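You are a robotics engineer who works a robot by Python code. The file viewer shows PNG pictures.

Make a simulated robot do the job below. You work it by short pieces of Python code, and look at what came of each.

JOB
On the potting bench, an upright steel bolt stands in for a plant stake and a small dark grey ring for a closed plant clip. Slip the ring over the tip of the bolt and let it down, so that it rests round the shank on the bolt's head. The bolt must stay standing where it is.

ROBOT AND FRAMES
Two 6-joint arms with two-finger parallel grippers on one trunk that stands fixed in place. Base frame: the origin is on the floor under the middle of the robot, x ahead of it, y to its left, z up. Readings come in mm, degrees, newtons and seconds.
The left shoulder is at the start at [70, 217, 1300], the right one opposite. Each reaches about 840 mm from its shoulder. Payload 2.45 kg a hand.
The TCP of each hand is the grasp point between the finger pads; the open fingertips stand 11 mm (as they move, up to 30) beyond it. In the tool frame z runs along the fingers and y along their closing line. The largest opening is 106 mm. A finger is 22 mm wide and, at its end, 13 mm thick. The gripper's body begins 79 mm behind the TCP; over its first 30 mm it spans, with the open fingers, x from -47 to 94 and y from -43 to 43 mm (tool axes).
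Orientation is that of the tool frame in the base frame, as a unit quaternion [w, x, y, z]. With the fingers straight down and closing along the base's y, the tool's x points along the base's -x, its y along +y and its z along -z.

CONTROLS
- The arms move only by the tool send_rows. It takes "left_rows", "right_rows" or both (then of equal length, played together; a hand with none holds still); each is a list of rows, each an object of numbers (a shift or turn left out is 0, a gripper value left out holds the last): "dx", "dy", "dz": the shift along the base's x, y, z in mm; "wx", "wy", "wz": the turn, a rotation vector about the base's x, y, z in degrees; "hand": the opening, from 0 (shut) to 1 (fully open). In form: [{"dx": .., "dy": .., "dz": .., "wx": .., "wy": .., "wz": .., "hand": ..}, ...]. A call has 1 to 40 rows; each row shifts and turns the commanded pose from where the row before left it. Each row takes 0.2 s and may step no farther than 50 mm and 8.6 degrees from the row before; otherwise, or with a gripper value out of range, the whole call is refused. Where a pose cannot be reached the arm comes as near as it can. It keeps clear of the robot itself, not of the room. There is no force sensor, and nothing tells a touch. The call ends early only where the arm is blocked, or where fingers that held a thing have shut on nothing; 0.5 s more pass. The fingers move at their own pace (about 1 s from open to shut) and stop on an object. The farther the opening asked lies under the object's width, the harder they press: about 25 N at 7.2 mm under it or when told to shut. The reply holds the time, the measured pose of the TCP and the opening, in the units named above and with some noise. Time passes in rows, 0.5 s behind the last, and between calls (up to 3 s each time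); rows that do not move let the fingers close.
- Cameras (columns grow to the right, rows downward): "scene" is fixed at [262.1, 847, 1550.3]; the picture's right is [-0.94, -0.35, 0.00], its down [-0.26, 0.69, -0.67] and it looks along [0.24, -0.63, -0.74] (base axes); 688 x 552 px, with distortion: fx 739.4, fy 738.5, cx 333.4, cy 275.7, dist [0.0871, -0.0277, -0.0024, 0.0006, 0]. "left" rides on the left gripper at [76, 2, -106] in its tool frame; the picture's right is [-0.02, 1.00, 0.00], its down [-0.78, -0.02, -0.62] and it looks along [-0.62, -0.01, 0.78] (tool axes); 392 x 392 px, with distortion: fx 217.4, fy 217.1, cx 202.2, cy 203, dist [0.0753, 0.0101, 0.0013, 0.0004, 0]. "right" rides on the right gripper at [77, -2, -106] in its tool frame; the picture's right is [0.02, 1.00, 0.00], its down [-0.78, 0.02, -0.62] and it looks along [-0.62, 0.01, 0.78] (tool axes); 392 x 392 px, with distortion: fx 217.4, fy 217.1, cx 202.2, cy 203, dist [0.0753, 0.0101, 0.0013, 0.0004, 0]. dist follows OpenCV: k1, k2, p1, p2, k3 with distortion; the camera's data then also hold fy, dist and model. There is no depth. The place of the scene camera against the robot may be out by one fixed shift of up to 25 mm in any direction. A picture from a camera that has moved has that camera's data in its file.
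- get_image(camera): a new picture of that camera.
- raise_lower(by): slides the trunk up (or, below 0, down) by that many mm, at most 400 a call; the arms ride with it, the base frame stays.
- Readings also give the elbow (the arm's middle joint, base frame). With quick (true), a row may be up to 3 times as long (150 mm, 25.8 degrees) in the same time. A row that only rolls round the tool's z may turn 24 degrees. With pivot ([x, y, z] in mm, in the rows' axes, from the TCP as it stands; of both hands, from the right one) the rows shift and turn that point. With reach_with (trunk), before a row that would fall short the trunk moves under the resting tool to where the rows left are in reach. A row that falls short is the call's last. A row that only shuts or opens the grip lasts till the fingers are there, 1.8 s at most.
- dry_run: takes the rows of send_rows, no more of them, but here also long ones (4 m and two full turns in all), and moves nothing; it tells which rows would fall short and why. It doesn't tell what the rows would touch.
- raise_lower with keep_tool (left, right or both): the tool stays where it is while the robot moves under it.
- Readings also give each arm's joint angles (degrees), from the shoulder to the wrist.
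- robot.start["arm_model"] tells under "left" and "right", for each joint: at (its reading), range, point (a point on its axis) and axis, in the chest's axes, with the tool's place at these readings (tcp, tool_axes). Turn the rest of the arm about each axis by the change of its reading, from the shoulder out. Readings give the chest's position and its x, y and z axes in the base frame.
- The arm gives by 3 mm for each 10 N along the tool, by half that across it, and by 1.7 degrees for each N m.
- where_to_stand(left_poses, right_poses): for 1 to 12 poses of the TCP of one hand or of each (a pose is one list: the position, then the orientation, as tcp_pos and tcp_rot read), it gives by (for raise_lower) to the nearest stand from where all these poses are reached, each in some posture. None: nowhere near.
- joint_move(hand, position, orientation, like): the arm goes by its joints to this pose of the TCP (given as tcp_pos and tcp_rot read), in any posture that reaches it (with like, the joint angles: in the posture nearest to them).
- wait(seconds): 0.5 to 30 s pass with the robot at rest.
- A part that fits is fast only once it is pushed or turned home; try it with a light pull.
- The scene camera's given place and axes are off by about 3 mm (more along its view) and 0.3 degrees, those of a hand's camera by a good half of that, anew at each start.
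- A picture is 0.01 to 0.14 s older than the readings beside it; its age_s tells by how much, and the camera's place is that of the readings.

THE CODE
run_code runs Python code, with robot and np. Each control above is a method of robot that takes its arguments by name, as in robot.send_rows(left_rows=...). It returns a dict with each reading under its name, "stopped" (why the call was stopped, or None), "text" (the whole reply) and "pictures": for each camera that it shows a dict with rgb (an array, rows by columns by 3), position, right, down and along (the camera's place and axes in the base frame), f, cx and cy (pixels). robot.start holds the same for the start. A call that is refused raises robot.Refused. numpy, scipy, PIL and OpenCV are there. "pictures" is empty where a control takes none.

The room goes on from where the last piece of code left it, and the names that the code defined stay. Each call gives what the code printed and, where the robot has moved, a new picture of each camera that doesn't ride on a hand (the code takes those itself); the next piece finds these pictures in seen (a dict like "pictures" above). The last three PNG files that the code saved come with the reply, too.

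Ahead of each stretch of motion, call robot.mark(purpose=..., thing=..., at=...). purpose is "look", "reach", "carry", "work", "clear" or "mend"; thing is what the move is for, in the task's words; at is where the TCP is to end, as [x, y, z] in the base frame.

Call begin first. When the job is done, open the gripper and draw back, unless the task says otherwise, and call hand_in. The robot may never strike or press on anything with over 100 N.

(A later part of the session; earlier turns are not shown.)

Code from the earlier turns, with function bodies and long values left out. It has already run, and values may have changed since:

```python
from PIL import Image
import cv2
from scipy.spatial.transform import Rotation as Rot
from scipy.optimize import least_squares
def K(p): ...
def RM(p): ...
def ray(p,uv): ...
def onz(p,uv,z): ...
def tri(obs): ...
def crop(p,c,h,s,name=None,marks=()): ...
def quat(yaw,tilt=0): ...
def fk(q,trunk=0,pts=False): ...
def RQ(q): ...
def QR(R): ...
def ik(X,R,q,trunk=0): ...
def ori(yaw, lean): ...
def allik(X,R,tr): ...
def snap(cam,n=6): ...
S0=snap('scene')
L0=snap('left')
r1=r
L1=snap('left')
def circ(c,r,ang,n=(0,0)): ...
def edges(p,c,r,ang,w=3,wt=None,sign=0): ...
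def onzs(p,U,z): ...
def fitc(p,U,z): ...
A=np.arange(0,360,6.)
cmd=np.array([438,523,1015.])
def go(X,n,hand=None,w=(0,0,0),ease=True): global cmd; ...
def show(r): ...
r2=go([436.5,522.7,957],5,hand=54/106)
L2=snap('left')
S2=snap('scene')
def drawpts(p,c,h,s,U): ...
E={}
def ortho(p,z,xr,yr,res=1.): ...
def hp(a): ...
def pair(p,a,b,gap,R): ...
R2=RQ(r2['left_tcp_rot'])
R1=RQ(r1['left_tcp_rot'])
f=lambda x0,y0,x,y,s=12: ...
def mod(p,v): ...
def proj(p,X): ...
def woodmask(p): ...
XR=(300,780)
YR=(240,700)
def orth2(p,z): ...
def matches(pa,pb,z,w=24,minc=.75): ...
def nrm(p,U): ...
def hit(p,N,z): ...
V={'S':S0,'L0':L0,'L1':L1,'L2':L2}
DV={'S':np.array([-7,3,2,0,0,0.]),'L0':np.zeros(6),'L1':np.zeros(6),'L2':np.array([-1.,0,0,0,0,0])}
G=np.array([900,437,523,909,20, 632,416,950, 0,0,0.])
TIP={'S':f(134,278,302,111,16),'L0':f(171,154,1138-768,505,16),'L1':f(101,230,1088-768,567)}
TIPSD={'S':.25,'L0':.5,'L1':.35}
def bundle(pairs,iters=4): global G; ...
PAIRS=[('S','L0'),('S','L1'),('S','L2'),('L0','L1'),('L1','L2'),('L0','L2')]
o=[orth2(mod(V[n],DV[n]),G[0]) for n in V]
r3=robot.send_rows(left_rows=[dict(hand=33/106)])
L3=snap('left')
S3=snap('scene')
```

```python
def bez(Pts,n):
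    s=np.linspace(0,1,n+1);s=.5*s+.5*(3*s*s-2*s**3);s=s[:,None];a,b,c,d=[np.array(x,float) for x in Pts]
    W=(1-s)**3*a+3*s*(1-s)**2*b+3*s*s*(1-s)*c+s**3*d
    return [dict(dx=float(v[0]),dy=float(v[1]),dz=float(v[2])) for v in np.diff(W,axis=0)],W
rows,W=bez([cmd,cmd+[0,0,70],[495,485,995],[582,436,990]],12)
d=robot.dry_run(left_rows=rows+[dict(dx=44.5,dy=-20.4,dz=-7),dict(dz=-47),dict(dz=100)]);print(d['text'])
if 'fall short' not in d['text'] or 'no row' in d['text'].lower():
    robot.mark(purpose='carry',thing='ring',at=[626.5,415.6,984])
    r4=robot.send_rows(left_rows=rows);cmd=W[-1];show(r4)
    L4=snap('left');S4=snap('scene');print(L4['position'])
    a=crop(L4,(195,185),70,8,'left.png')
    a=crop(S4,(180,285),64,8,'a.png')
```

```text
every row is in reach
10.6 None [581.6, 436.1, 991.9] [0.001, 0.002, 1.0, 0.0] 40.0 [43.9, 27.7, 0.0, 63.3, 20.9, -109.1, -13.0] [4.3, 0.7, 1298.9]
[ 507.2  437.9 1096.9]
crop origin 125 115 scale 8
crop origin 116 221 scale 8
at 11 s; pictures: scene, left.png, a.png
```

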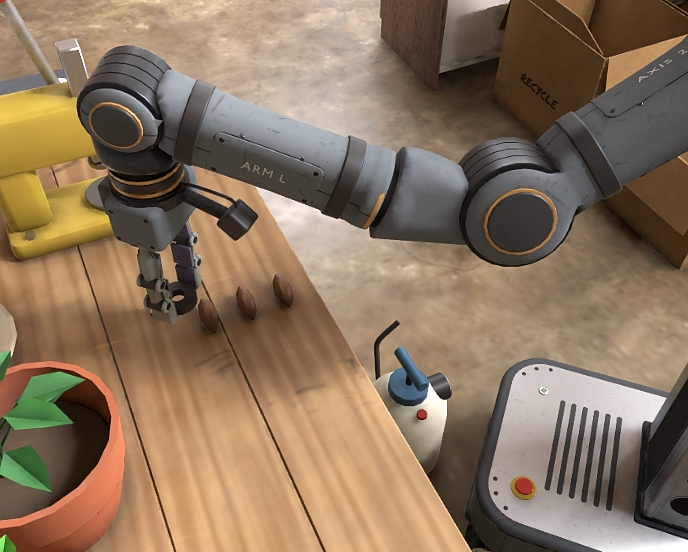

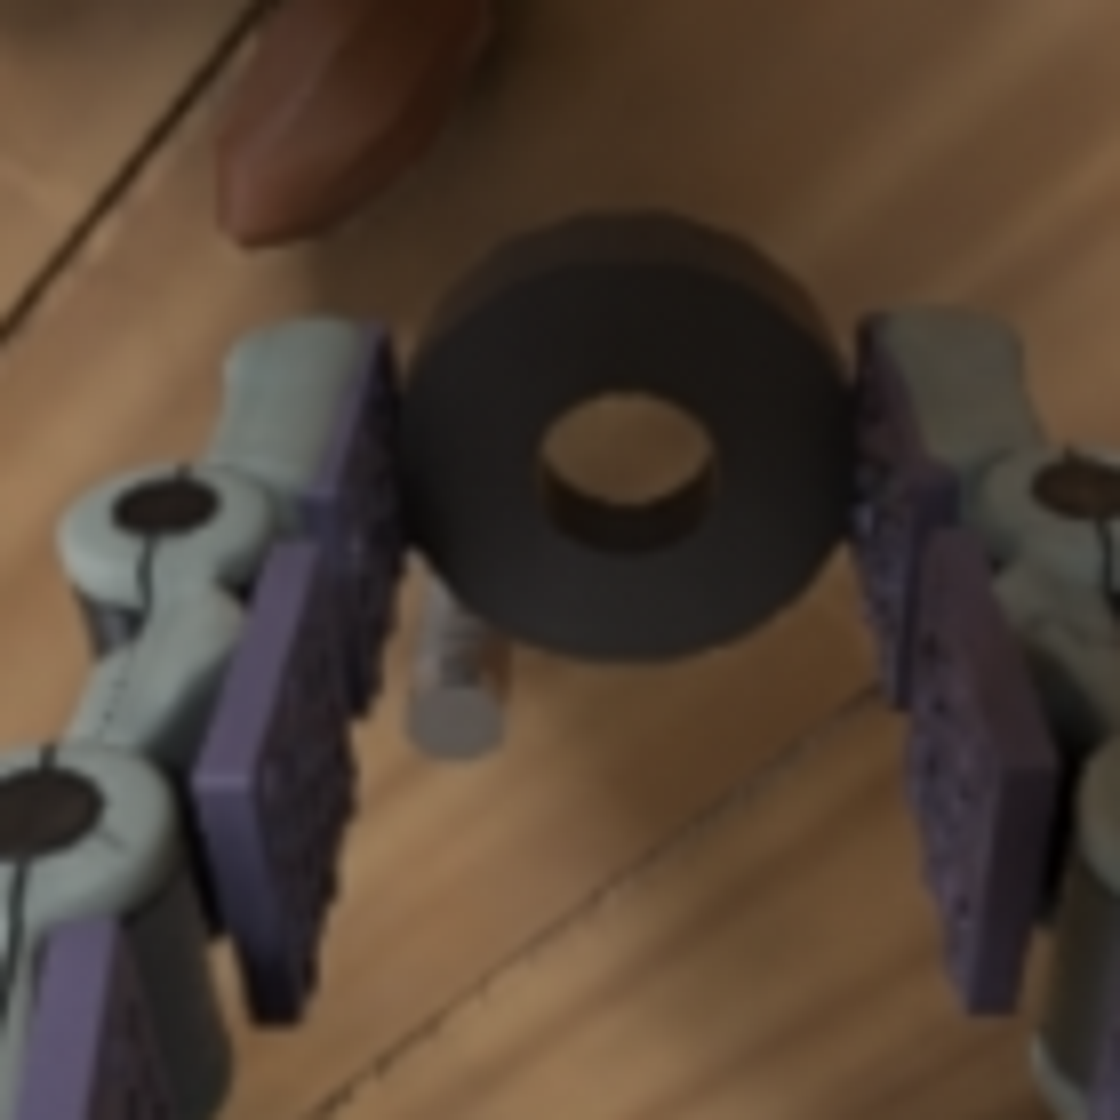

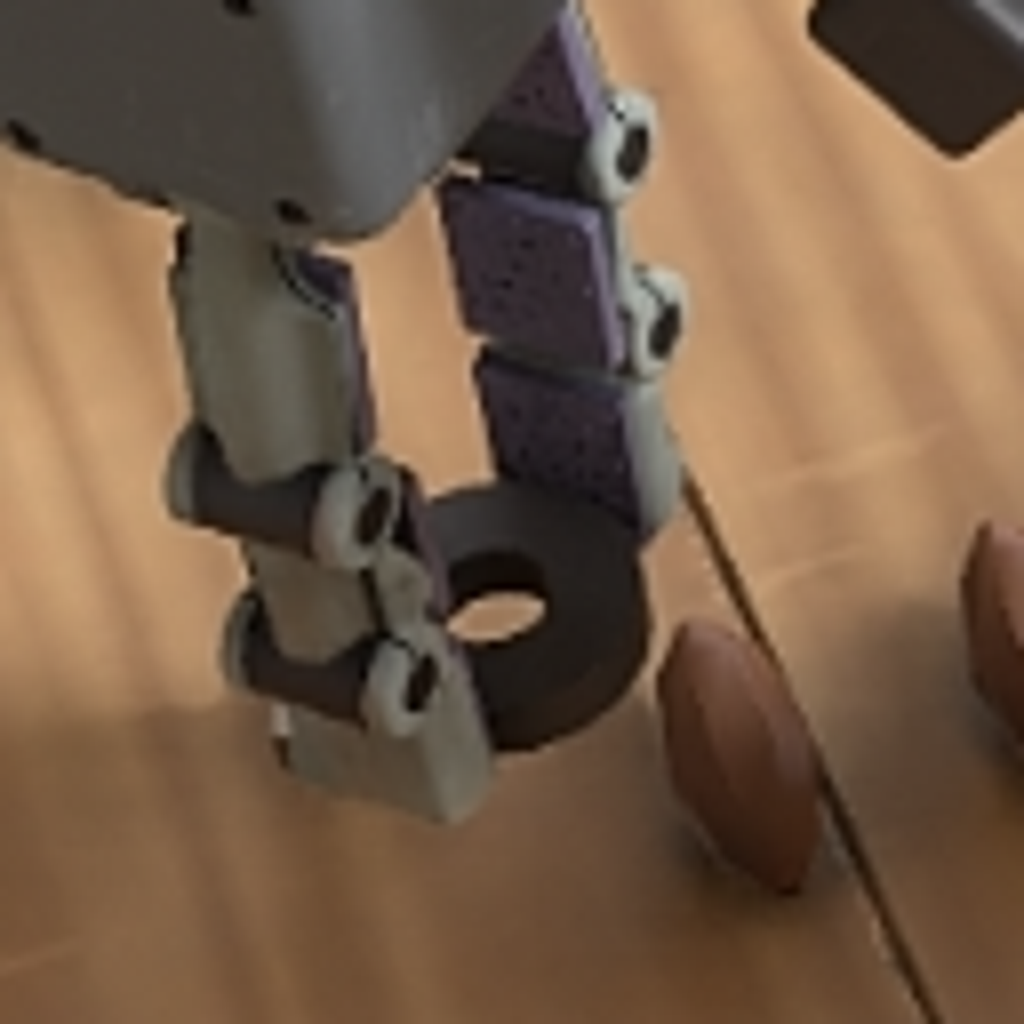

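```python
V['L3']=L3;V['L4']=L4;DV['L3']=np.zeros(6);DV['L4']=np.zeros(6)
c=onz(L4,f(125,115,456,723,8),948.5)
for it in range(2):
    U=edges(L4,c,5.3,np.arange(-130,131,10.),w=1.5,wt=(1,0,-1.3));v,sd=fitc(L4,U,948.5);c=np.r_[v[:2],948.5]
print('tip L4',v,sd,proj(L4,c),f(125,115,456,723,8))
TIP['L4']=(proj(L4,c)[0]+f(125,115,456,723,8))/2;TIPSD['L4']=.25
im1=crop(L4,(182,202),16,16,None,U)
c=onz(S0,TIP['S'],948.5)
for it in range(2):
    U=np.r_[edges(S0,c,5.3,np.arange(220,380,10.),w=1.5,wt=(1,0,-1.3)),edges(S0,c,5.3,np.arange(130,210,10.),w=1.5,wt=(-1,-1,-1))];v,sd=fitc(S0,U,948.5);c=np.r_[v[:2],948.5]
print('tip S',v,sd,proj(S0,c),TIP['S'])
im2=crop(S0,(155,290),16,16,None,U)
Image.fromarray(np.hstack([im1,im2])).save('a.png')
PAIRS+=[('S','L3'),('L2','L3'),('L1','L3'),('S','L4'),('L0','L4'),('L1','L4'),('L2','L4')]
bundle(PAIRS,4)
def ringfit(p,c):
    c=np.array(c,float)
    for it in range(2):
        U=edges(p,c,19.9,np.arange(-60,61,3.),w=2,wt=(1,0,-.5));U2=edges(p,c,7.7,np.arange(110,251,5.),w=1.5,wt=(-1,0,.5))
        U3=edges(p,c-[0,0,9],7.7,np.arange(-60,61,5.),w=1.5,wt=(-1,0,.5));U4=edges(p,c-[0,0,9],19.9,np.arange(120,241,3.),w=2,wt=(1,0,-.5))
        def res(x): return np.concatenate([np.linalg.norm(hit(p,nrm(p,u),x[2]-dz)[:,:2]-x[:2],axis=1)-r for u,dz,r in[(U,0,G[4]),(U2,0,x[3]),(U3,x[4],x[3]),(U4,x[4],G[4])]])
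        s=least_squares(res,np.r_[c,7.7,9],loss='soft_l1',f_scale=.2);c=s.x[:3]
    return s.x,s.fun.std(),np.r_[U,U2,U3,U4]
C3=mod(L3,DV['L3']);C4=mod(L4,DV['L4'])
c=np.array(G[1:4])
for it in range(2):
    U2=edges(C3,c,7.7,A,w=1.5,wt=(-.3,0,1));v,sd=fitc(C3,U2,G[3]);c=np.r_[v[:2],G[3]]
print('hole in L3',v,sd, fitc(C3,edges(C3,c,19.9,np.r_[np.arange(-50,61,3.),np.arange(140,220,3.)],w=1.5,wt=(.5,0,-1)),G[3]))
RC=RM(C3)@(c-C3['position']);c4=C4['position']+RM(C4).T@RC
print('ring now (from grasp)',c4)
x,sd,U=ringfit(C4,c4);print('ring fit',x,sd)
CS=mod(S4,DV['S'])
a=crop(C4,(203,172),40,10,None,proj(C4,np.r_[circ(c4,19.9,A),circ(c4,7.7,A),circ(c4-[0,0,9],7.7,A)]))
b=crop(CS,(178,297),25,16,None,proj(CS,np.r_[circ(c4,19.9,A),circ(c4,7.7,A),circ(c4-[0,0,9],7.7,A),circ(c4-[0,0,9],19.9,A[15:40])]))
Image.fromarray(np.hstack([a,b])).save('b.png')
print('offset',G[5:8]-c4)
```

```text
tip L4 [627.08 416.35   5.38] 0.15856400011925434 [[181.41 204.91]] (181.5, 204.875)
crop origin 166 186 scale 16
tip S [632.83 413.74   5.52] 0.5515400780656473 [[152.47 284.47]] (152.375, 284.4375)
crop origin 139 274 scale 16
{('S', 'L0'): 229, ('S', 'L1'): 167, ('S', 'L2'): 112, ('L0', 'L1'): 255, ('L1', 'L2'): 135, ('L0', 'L2'): 165, ('S', 'L3'): 89, ('L2', 'L3'): 116, ('L1', 'L3'): 90, ('S', 'L4'): 105, ('L0', 'L4'): 120, ('L1', 'L4'): 92, ('L2', 'L4'): 67} 0.49 [899.52 436.2  522.28 908.5   19.89 627.32 415.91 947.79  -0.11   0.03   0.05]
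{('S', 'L0'): 231, ('S', 'L1'): 167, ('S', 'L2'): 111, ('L0', 'L1'): 254, ('L1', 'L2'): 135, ('L0', 'L2'): 163, ('S', 'L3'): 91, ('L2', 'L3'): 115, ('L1', 'L3'): 89, ('S', 'L4'): 107, ('L0', 'L4'): 131, ('L1', 'L4'): 94, ('L2', 'L4'): 74} 0.51 [899.59 436.2  522.29 908.56  19.89 627.21 415.93 947.9   -0.11   0.02   0.03]
{('S', 'L0'): 232, ('S', 'L1'): 167, ('S', 'L2'): 109, ('L0', 'L1'): 254, ('L1', 'L2'): 136, ('L0', 'L2'): 163, ('S', 'L3'): 91, ('L2', 'L3'): 115, ('L1', 'L3'): 89, ('S', 'L4'): 108, ('L0', 'L4'): 131, ('L1', 'L4'): 94, ('L2', 'L4'): 73} 0.5 [899.59 436.2  522.29 908.56  19.89 627.21 415.93 947.9   -0.11   0.02   0.04]
{('S', 'L0'): 232, ('S', 'L1'): 167, ('S', 'L2'): 109, ('L0', 'L1'): 254, ('L1', 'L2'): 135, ('L0', 'L2'): 163, ('S', 'L3'): 91, ('L2', 'L3'): 115, ('L1', 'L3'): 89, ('S', 'L4'): 108, ('L0', 'L4'): 131, ('L1', 'L4'): 94, ('L2', 'L4'): 73} 0.5 [899.59 436.2  522.29 908.56  19.89 627.21 415.92 947.9   -0.11   0.02   0.03]
sd [0.4  0.27 0.27 0.52 0.11 0.61 0.57 0.62 0.06 0.05 0.11]
S [-8.19  6.24  0.44 -0.18 -0.09 -0.02] [0.03 0.06]
L0 [ 0.52  0.5  -0.14 -0.15  0.03  0.07] [ 0.08 -0.04]
L1 [ 0.61 -0.54 -0.02 -0.13 -0.02 -0.06] [-0.06 -0.  ]
L2 [-0.65  0.36 -0.57 -0.19  0.03  0.05] 
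L3 [ 0.16 -0.27  0.07 -0.03  0.02  0.14] 
L4 [-0.63 -0.05  0.66 -0.08  0.07 -0.01] [-0.01  0.05]
hole in L3 [436.76 522.02   7.76] 0.09943319973808061 (array([436.55, 521.88,  19.6 ]), np.float64(0.44814321731303525))
ring now (from grasp) [583.   436.02 969.94]
ring fit [583.72 435.92 968.83   7.97   8.87] 0.11632019079987695
crop origin 163 132 scale 10
crop origin 153 272 scale 16
offset [ 44.21 -20.09 -22.05]
at 11 s; pictures: a.png, b.png
```

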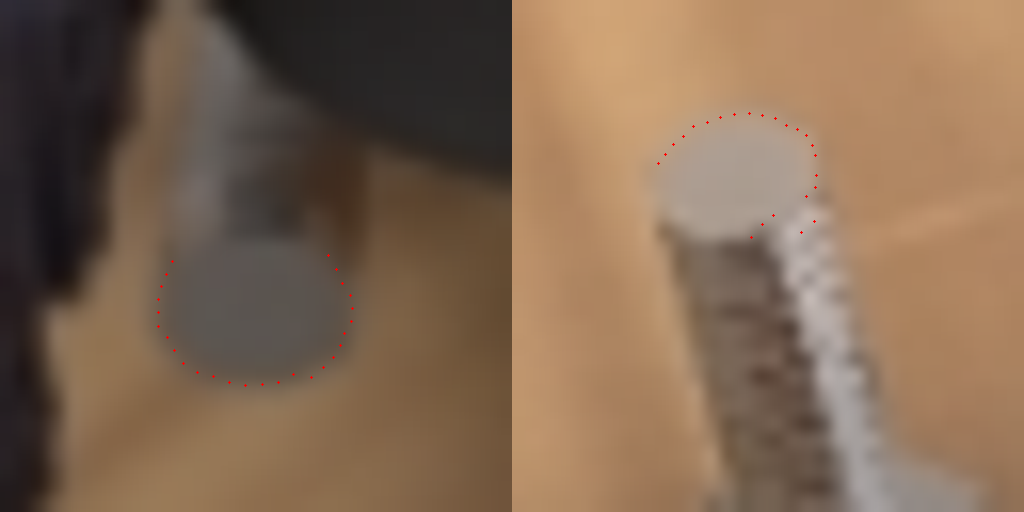

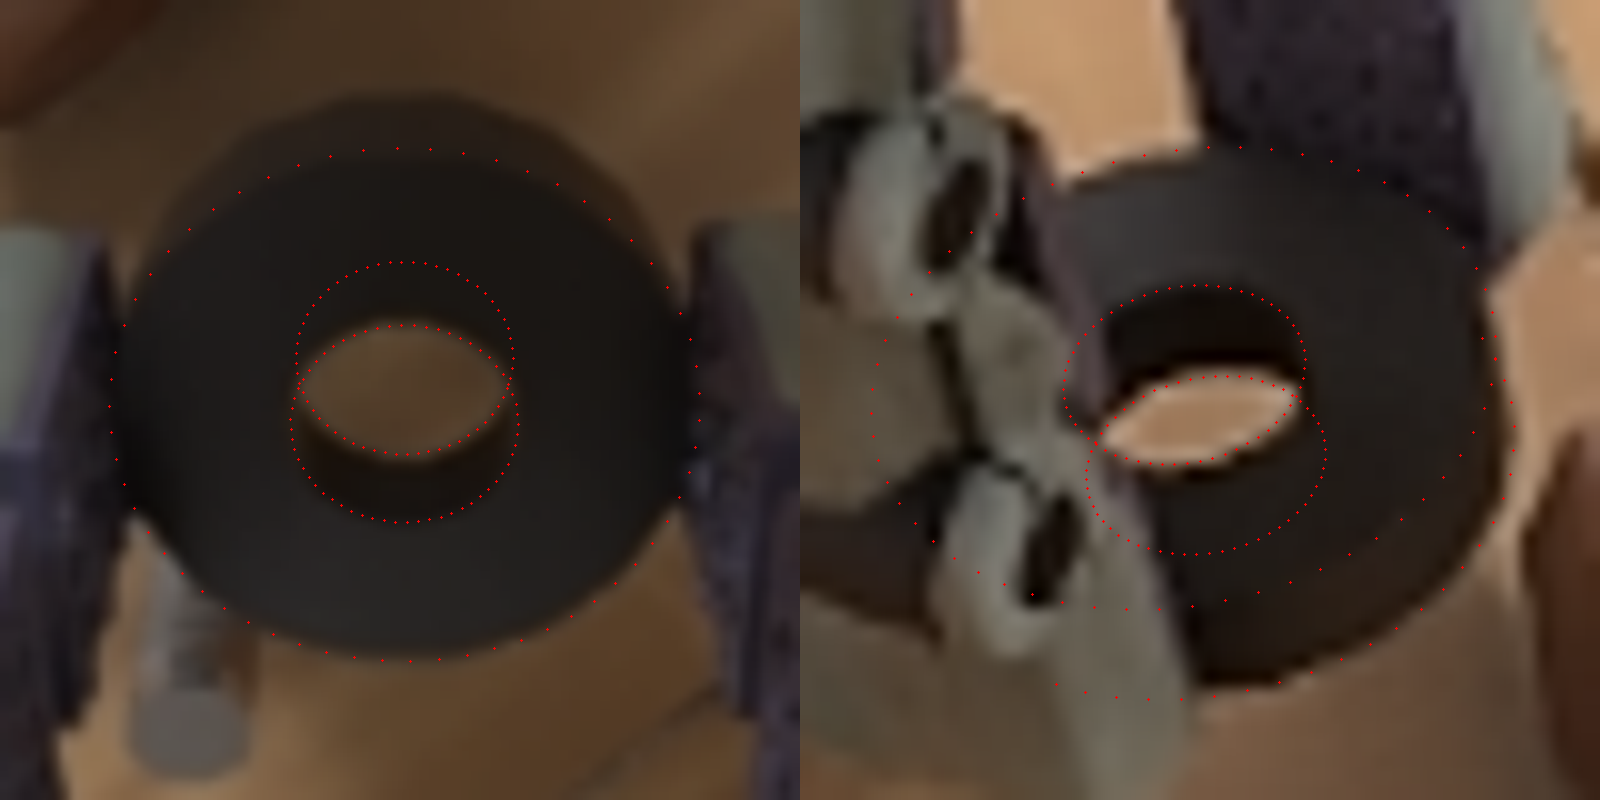

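```python
T=cmd+[44.1,-20.1,-8.5]
rows,W=bez([cmd,cmd+[20,-9,0],T+[0,0,8],T],6)
robot.mark(purpose='carry',thing='ring',at=[float(x) for x in T])
r5=robot.send_rows(left_rows=rows+[dict(dx=0)]);cmd=T;show(r5)
def look(nm,prev):
    Lp=snap('left');Sp=snap('scene');V[nm]=Lp;DV[nm]=np.zeros(6)
    PAIRS.extend([('S',nm),('L1',nm),(prev,nm)])
    import io,contextlib
    with contextlib.redirect_stdout(io.StringIO()): bundle(PAIRS,3)
    C=mod(Lp,DV[nm]);CS=mod(Sp,DV['S']);c=C['position']+RM(C).T@RC
    print('G',G,'dv',DV[nm]);print('ring top centre',c,'tip - ring',G[5:8]-c)
    tip=circ(G[5:8],5.5,A[::2])
    br=lambda p:dict(p,rgb=(255*(p['f32']/255)**.65).astype(np.uint8))
    a=crop(br(C),(203,172),40,10,None,proj(C,np.r_[circ(c,19.9,A),tip]))
    b=crop(br(CS),(156,295),40,10,None,proj(CS,np.r_[circ(c,19.9,A),circ(c,7.7,A[::2]),tip]))
    Image.fromarray(np.hstack([a,b])).save('b.png')
    return Lp,Sp,c
L5,S5,c5=look('L5','L4')
```

```text
12.2 None [627.1, 415.0, 981.5] [0.001, 0.001, 1.0, 0.0] 40.0 [54.4, 21.5, 0.0, 46.1, 12.7, -101.9, -15.3] [4.6, 0.6, 1298.9]
G [899.27 436.33 522.14 908.24  19.9  627.43 415.64 947.67  -0.11   0.03   0.01] dv [-0.26  0.34  0.67 -0.08  0.05  0.05]
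ring top centre [626.45 416.63 961.  ] tip - ring [  0.98  -0.99 -13.33]
crop origin 163 132 scale 10
crop origin 116 255 scale 10
at 12 s; pictures: scene, b.png
```

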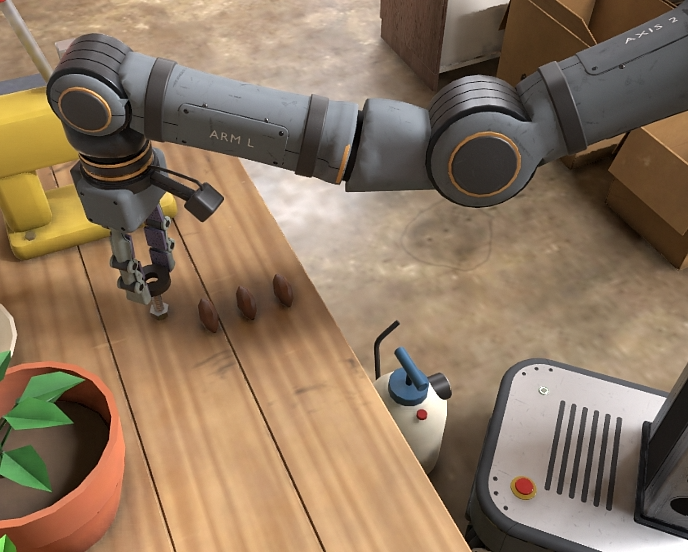

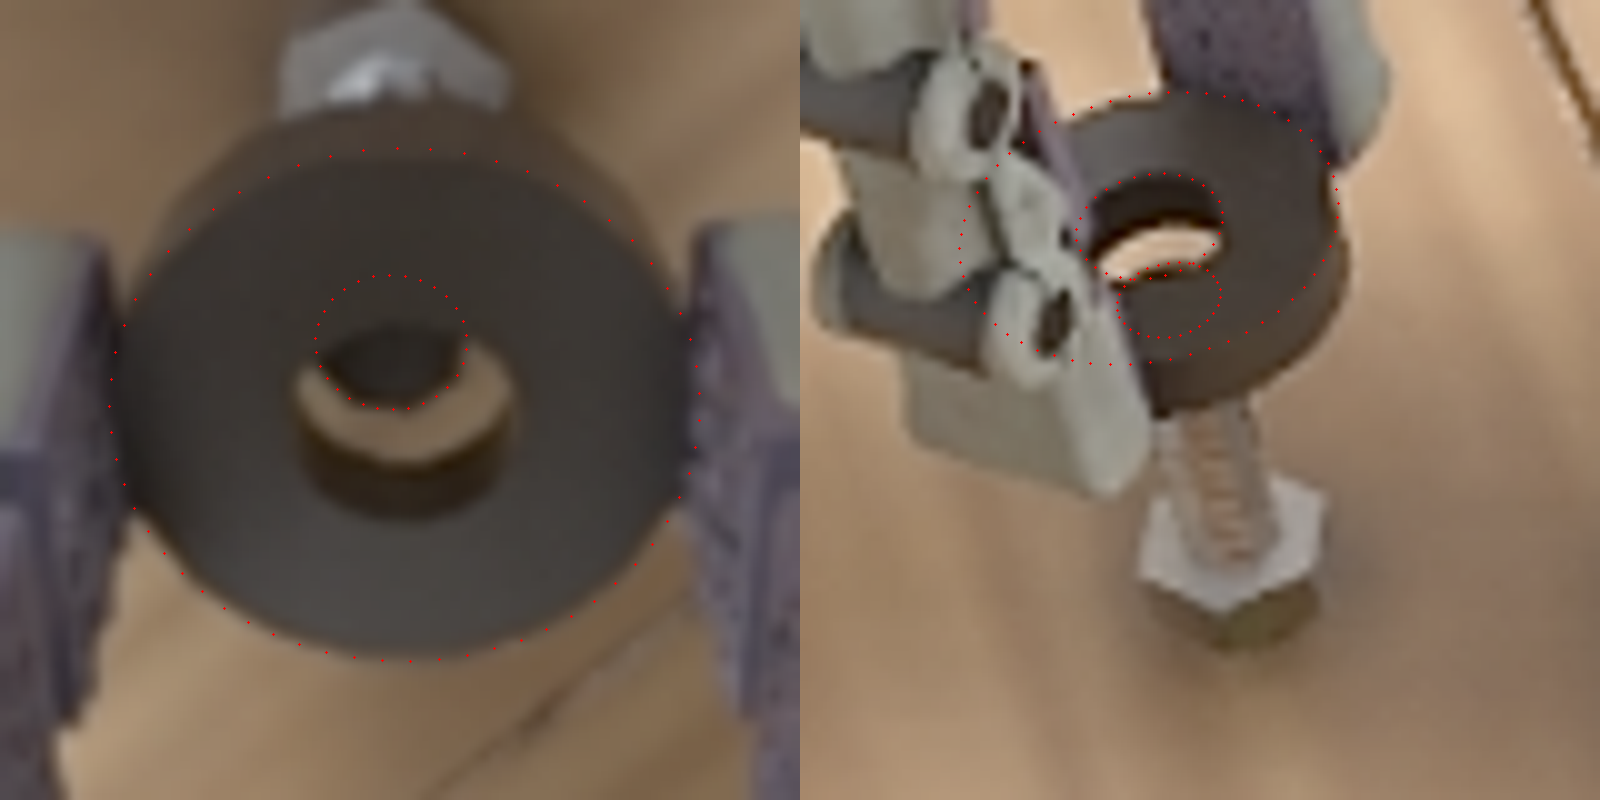

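```python
CS=mod(S0,DV['S']);uv=np.array(f(134,278,405,497,16))
s=least_squares(lambda z:proj(CS,[G[5],G[6],z[0]])[0]-uv,[907]);print('head top',s.x,s.fun)
T=cmd+[0.9,-0.9,-14]
rows,W=bez([cmd,cmd+[.9,-.9,-1],T+[0,0,8],T],7)
robot.mark(purpose='carry',thing='ring',at=[float(T[0]),float(T[1]),937.])
r6=robot.send_rows(left_rows=rows);cmd=T;show(r6)
L6,S6,c6=look('L6','L5')
```

```text
head top [906.92] [ 0.13 -0.04]
13.8 None [625.9, 415.5, 968.3] [0.0, 0.001, 1.0, 0.0] 40.0 [54.3, 21.1, 0.0, 44.0, 12.5, -99.7, -15.5] [4.7, 0.6, 1298.9]
G [899.55 436.28 522.08 908.52  19.89 627.24 415.62 947.93  -0.11   0.02   0.01] dv [ 0.15  0.04 -0.82 -0.08 -0.06  0.03]
ring top centre [627.65 415.57 947.54] tip - ring [-0.4   0.05  0.39]
crop origin 163 132 scale 10
crop origin 116 255 scale 10
at 14 s; pictures: scene, b.png
```

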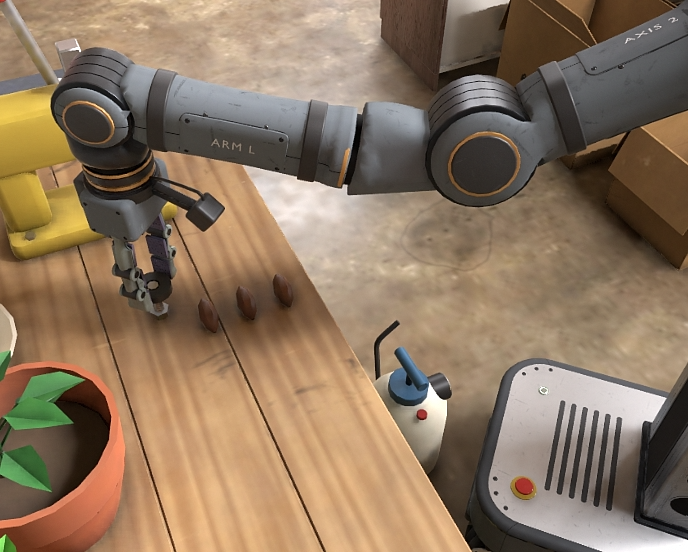

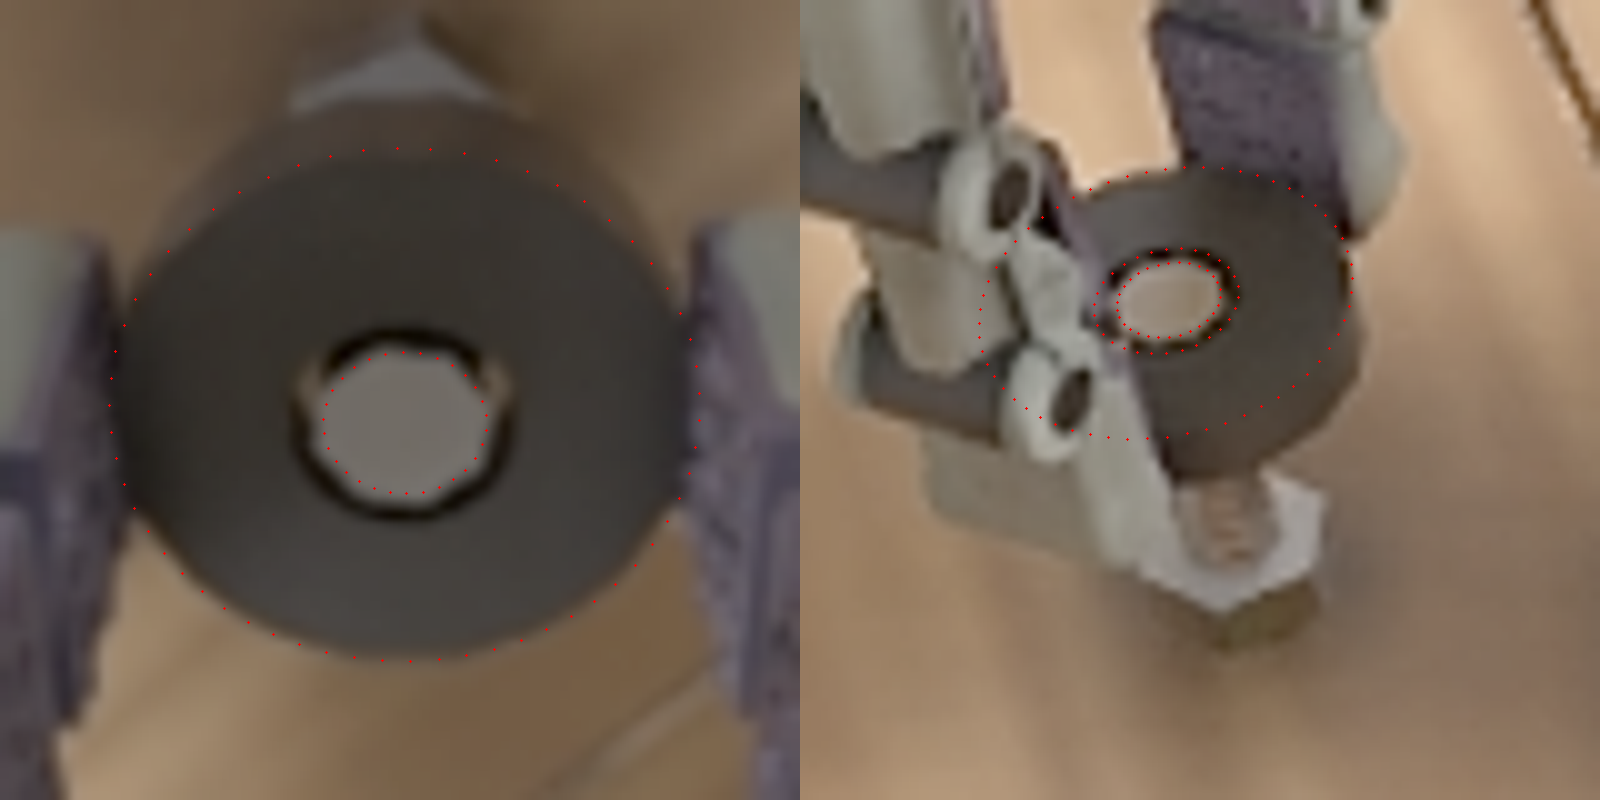

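```python
T=cmd+[-0.4,0,-31.2]
robot.mark(purpose='carry',thing='ring',at=[float(x) for x in T])
r7=go(T,9)
L7,S7,c7=look('L7','L6')
```

```text
15.9 None [627.3, 415.7, 937.9] [0.001, 0.001, 1.0, 0.0] 40.0 [53.7, 20.6, 0.0, 39.7, 12.2, -94.7, -16.0] [4.6, 0.5, 1299.0]
G [899.6  436.26 521.98 908.57  19.89 627.11 415.4  947.97  -0.12   0.03  -0.02] dv [ 0.28  0.52 -0.06 -0.12  0.07  0.04]
ring top centre [627.4  415.56 917.03] tip - ring [-0.28 -0.16 30.94]
crop origin 163 132 scale 10
crop origin 116 255 scale 10
at 16 s; pictures: scene, b.png
```

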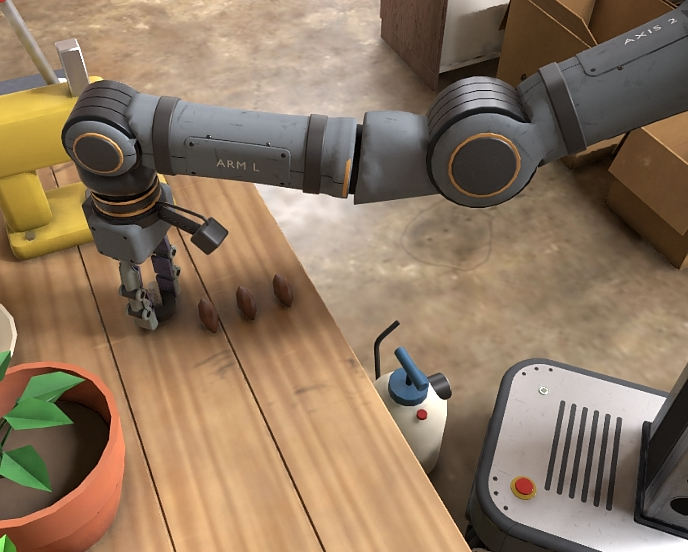

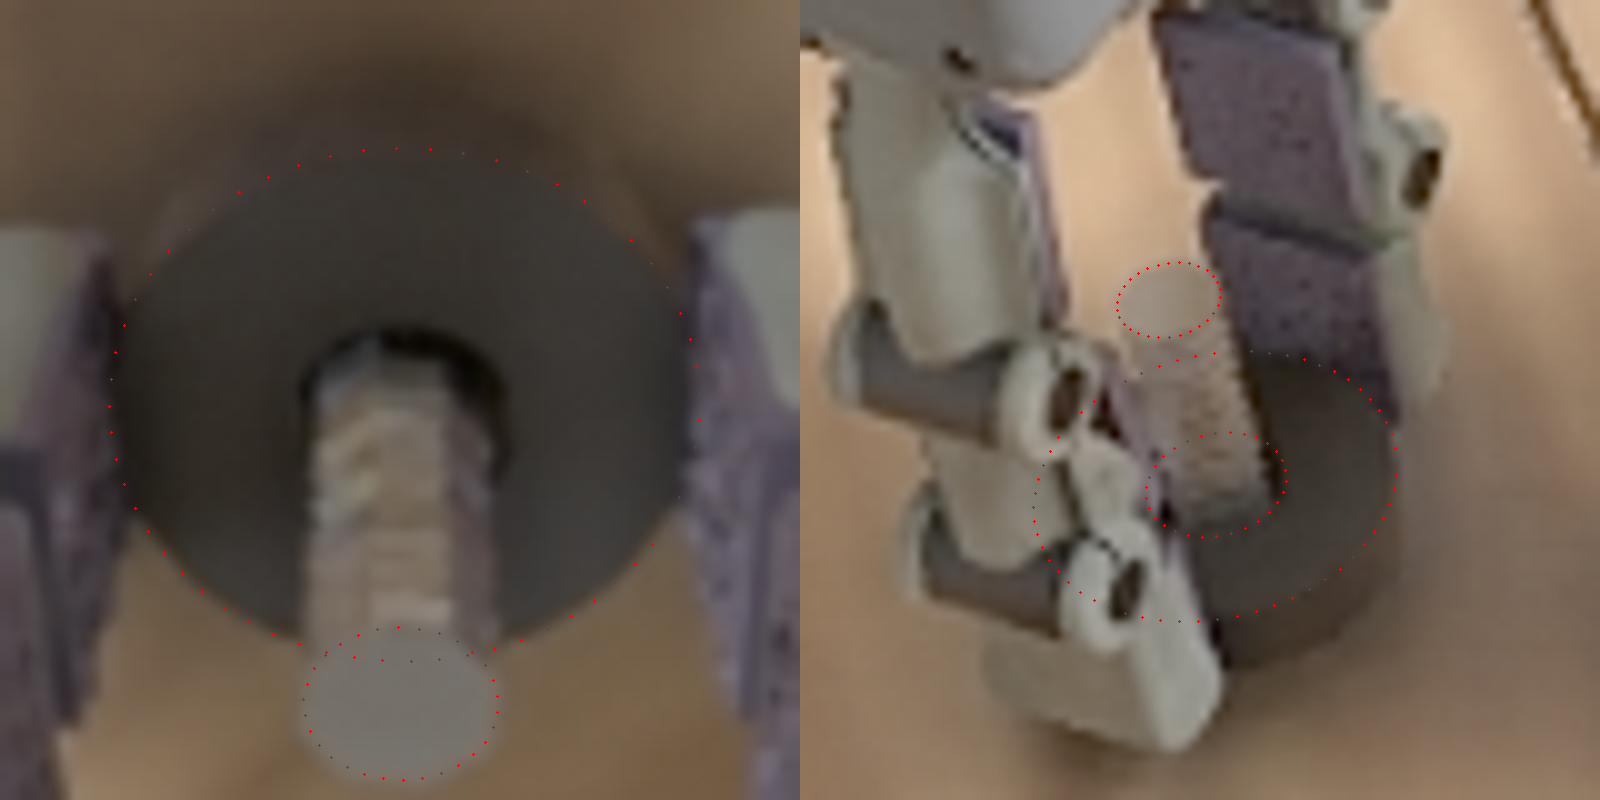

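```python
T=np.array([610,420,1050.])
rows,W=bez([cmd,cmd+[0,0,45],[cmd[0],cmd[1],1020],T],7)
for x in rows[2:]: x['hand']=1.0
rows=[dict(hand=66/106)]+rows
d=robot.dry_run(left_rows=rows);print(d['text'])
if 'every row is in reach' in d['text']:
    robot.mark(purpose='clear',thing='ring',at=[float(x) for x in T])
    r8=robot.send_rows(left_rows=rows);cmd=T;show(r8)
    L8=snap('left');S8=snap('scene');CS=mod(S8,DV['S'])
    c=np.r_[G[5:7],916.2]
    a=crop(S0,(158,302),32,12);b=crop(S8,(158,302),32,12,None,proj(CS,np.r_[circ(c,19.9,A[::2]),circ(G[5:8],5.8,A[::4])]))
    Image.fromarray(np.hstack([a,b])).save('a.png')
    crop(L8,proj(L8,c)[0],50,8,'b.png')
```

```text
every row is in reach
18.4 None [610.5, 420.4, 1051.3] [0.001, -0.002, 1.0, -0.001] 105.7 [55.0, 24.0, 0.0, 57.1, 15.0, -113.5, -13.7] [4.4, 0.6, 1298.9]
crop origin 126 270 scale 12
crop origin 126 270 scale 12
crop origin 150 82 scale 8
at 18 s; pictures: scene, a.png, b.png
```

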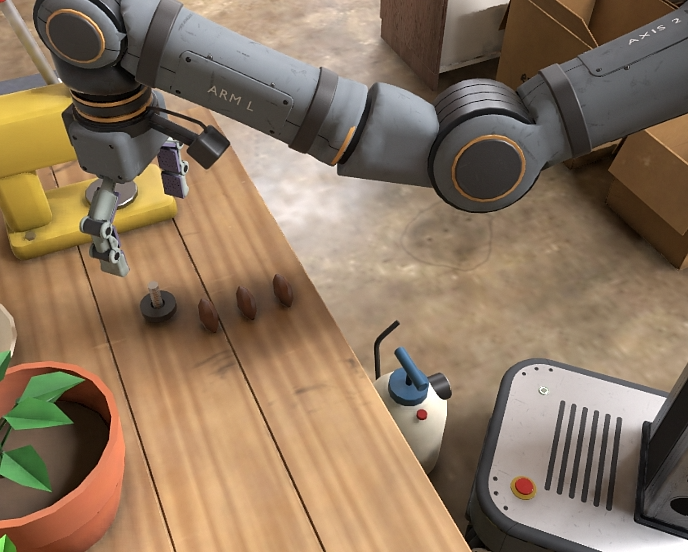

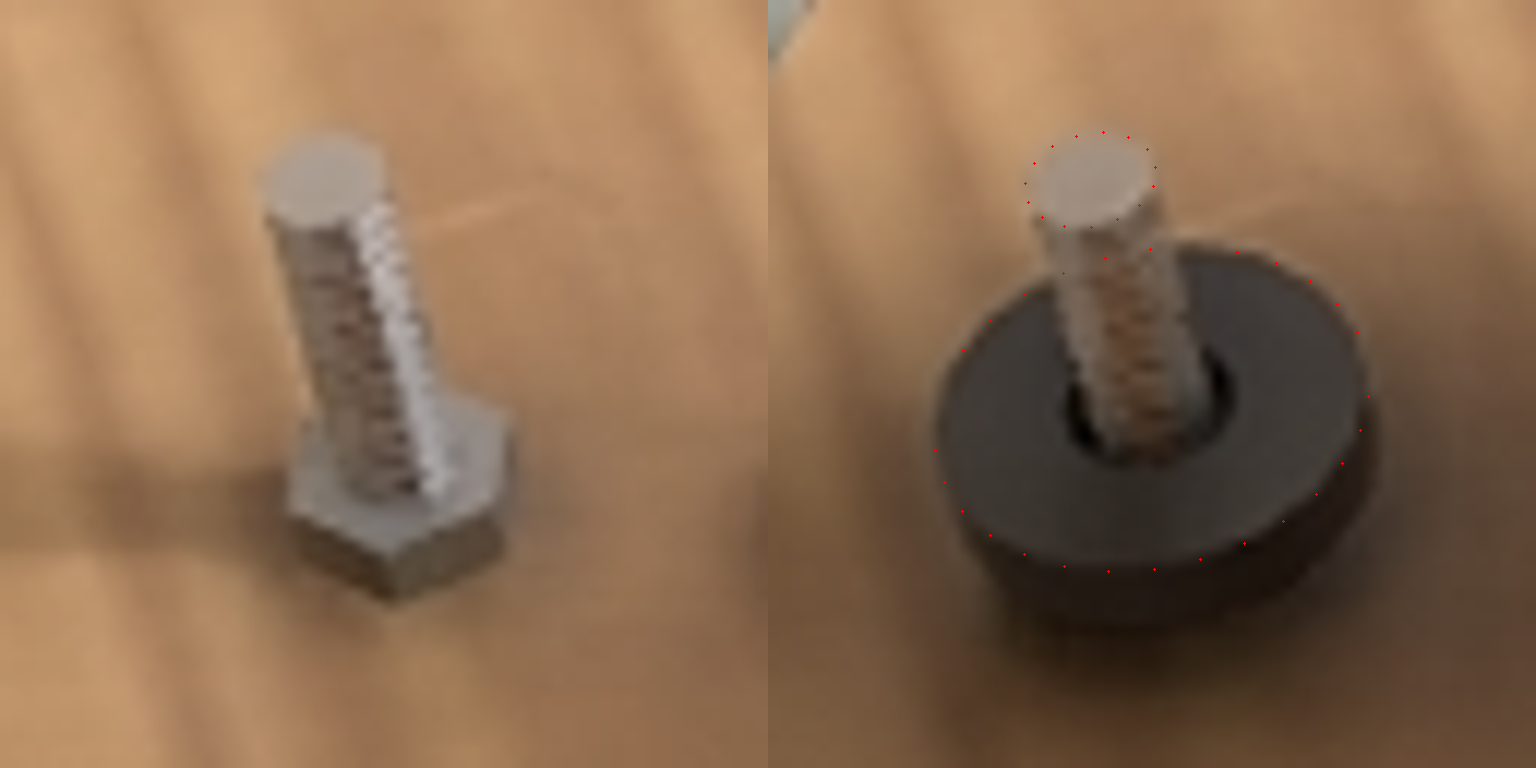

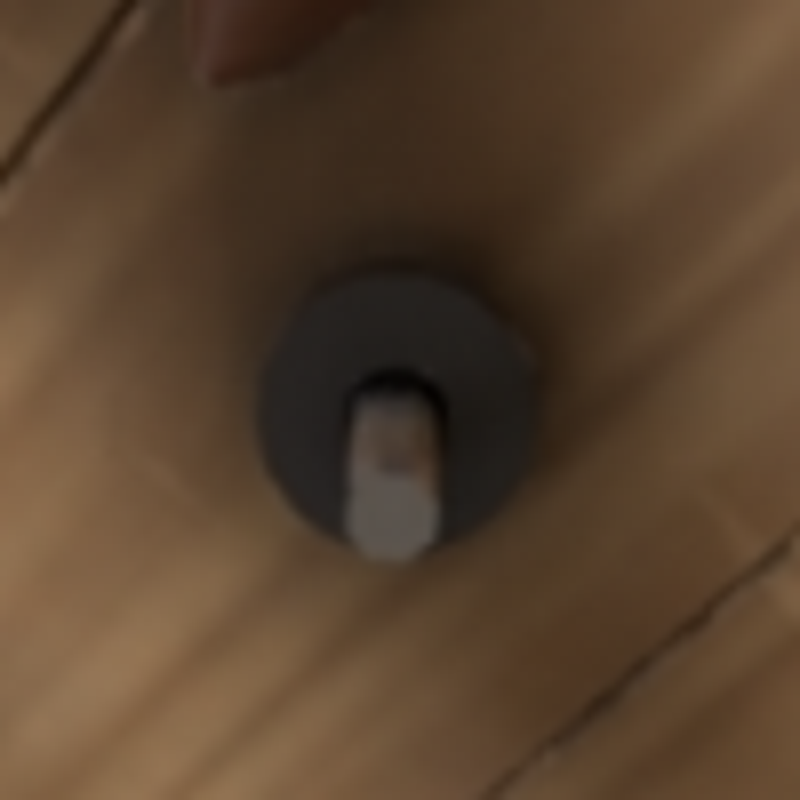

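Request:
hand_in()

```text
Handed in.
```

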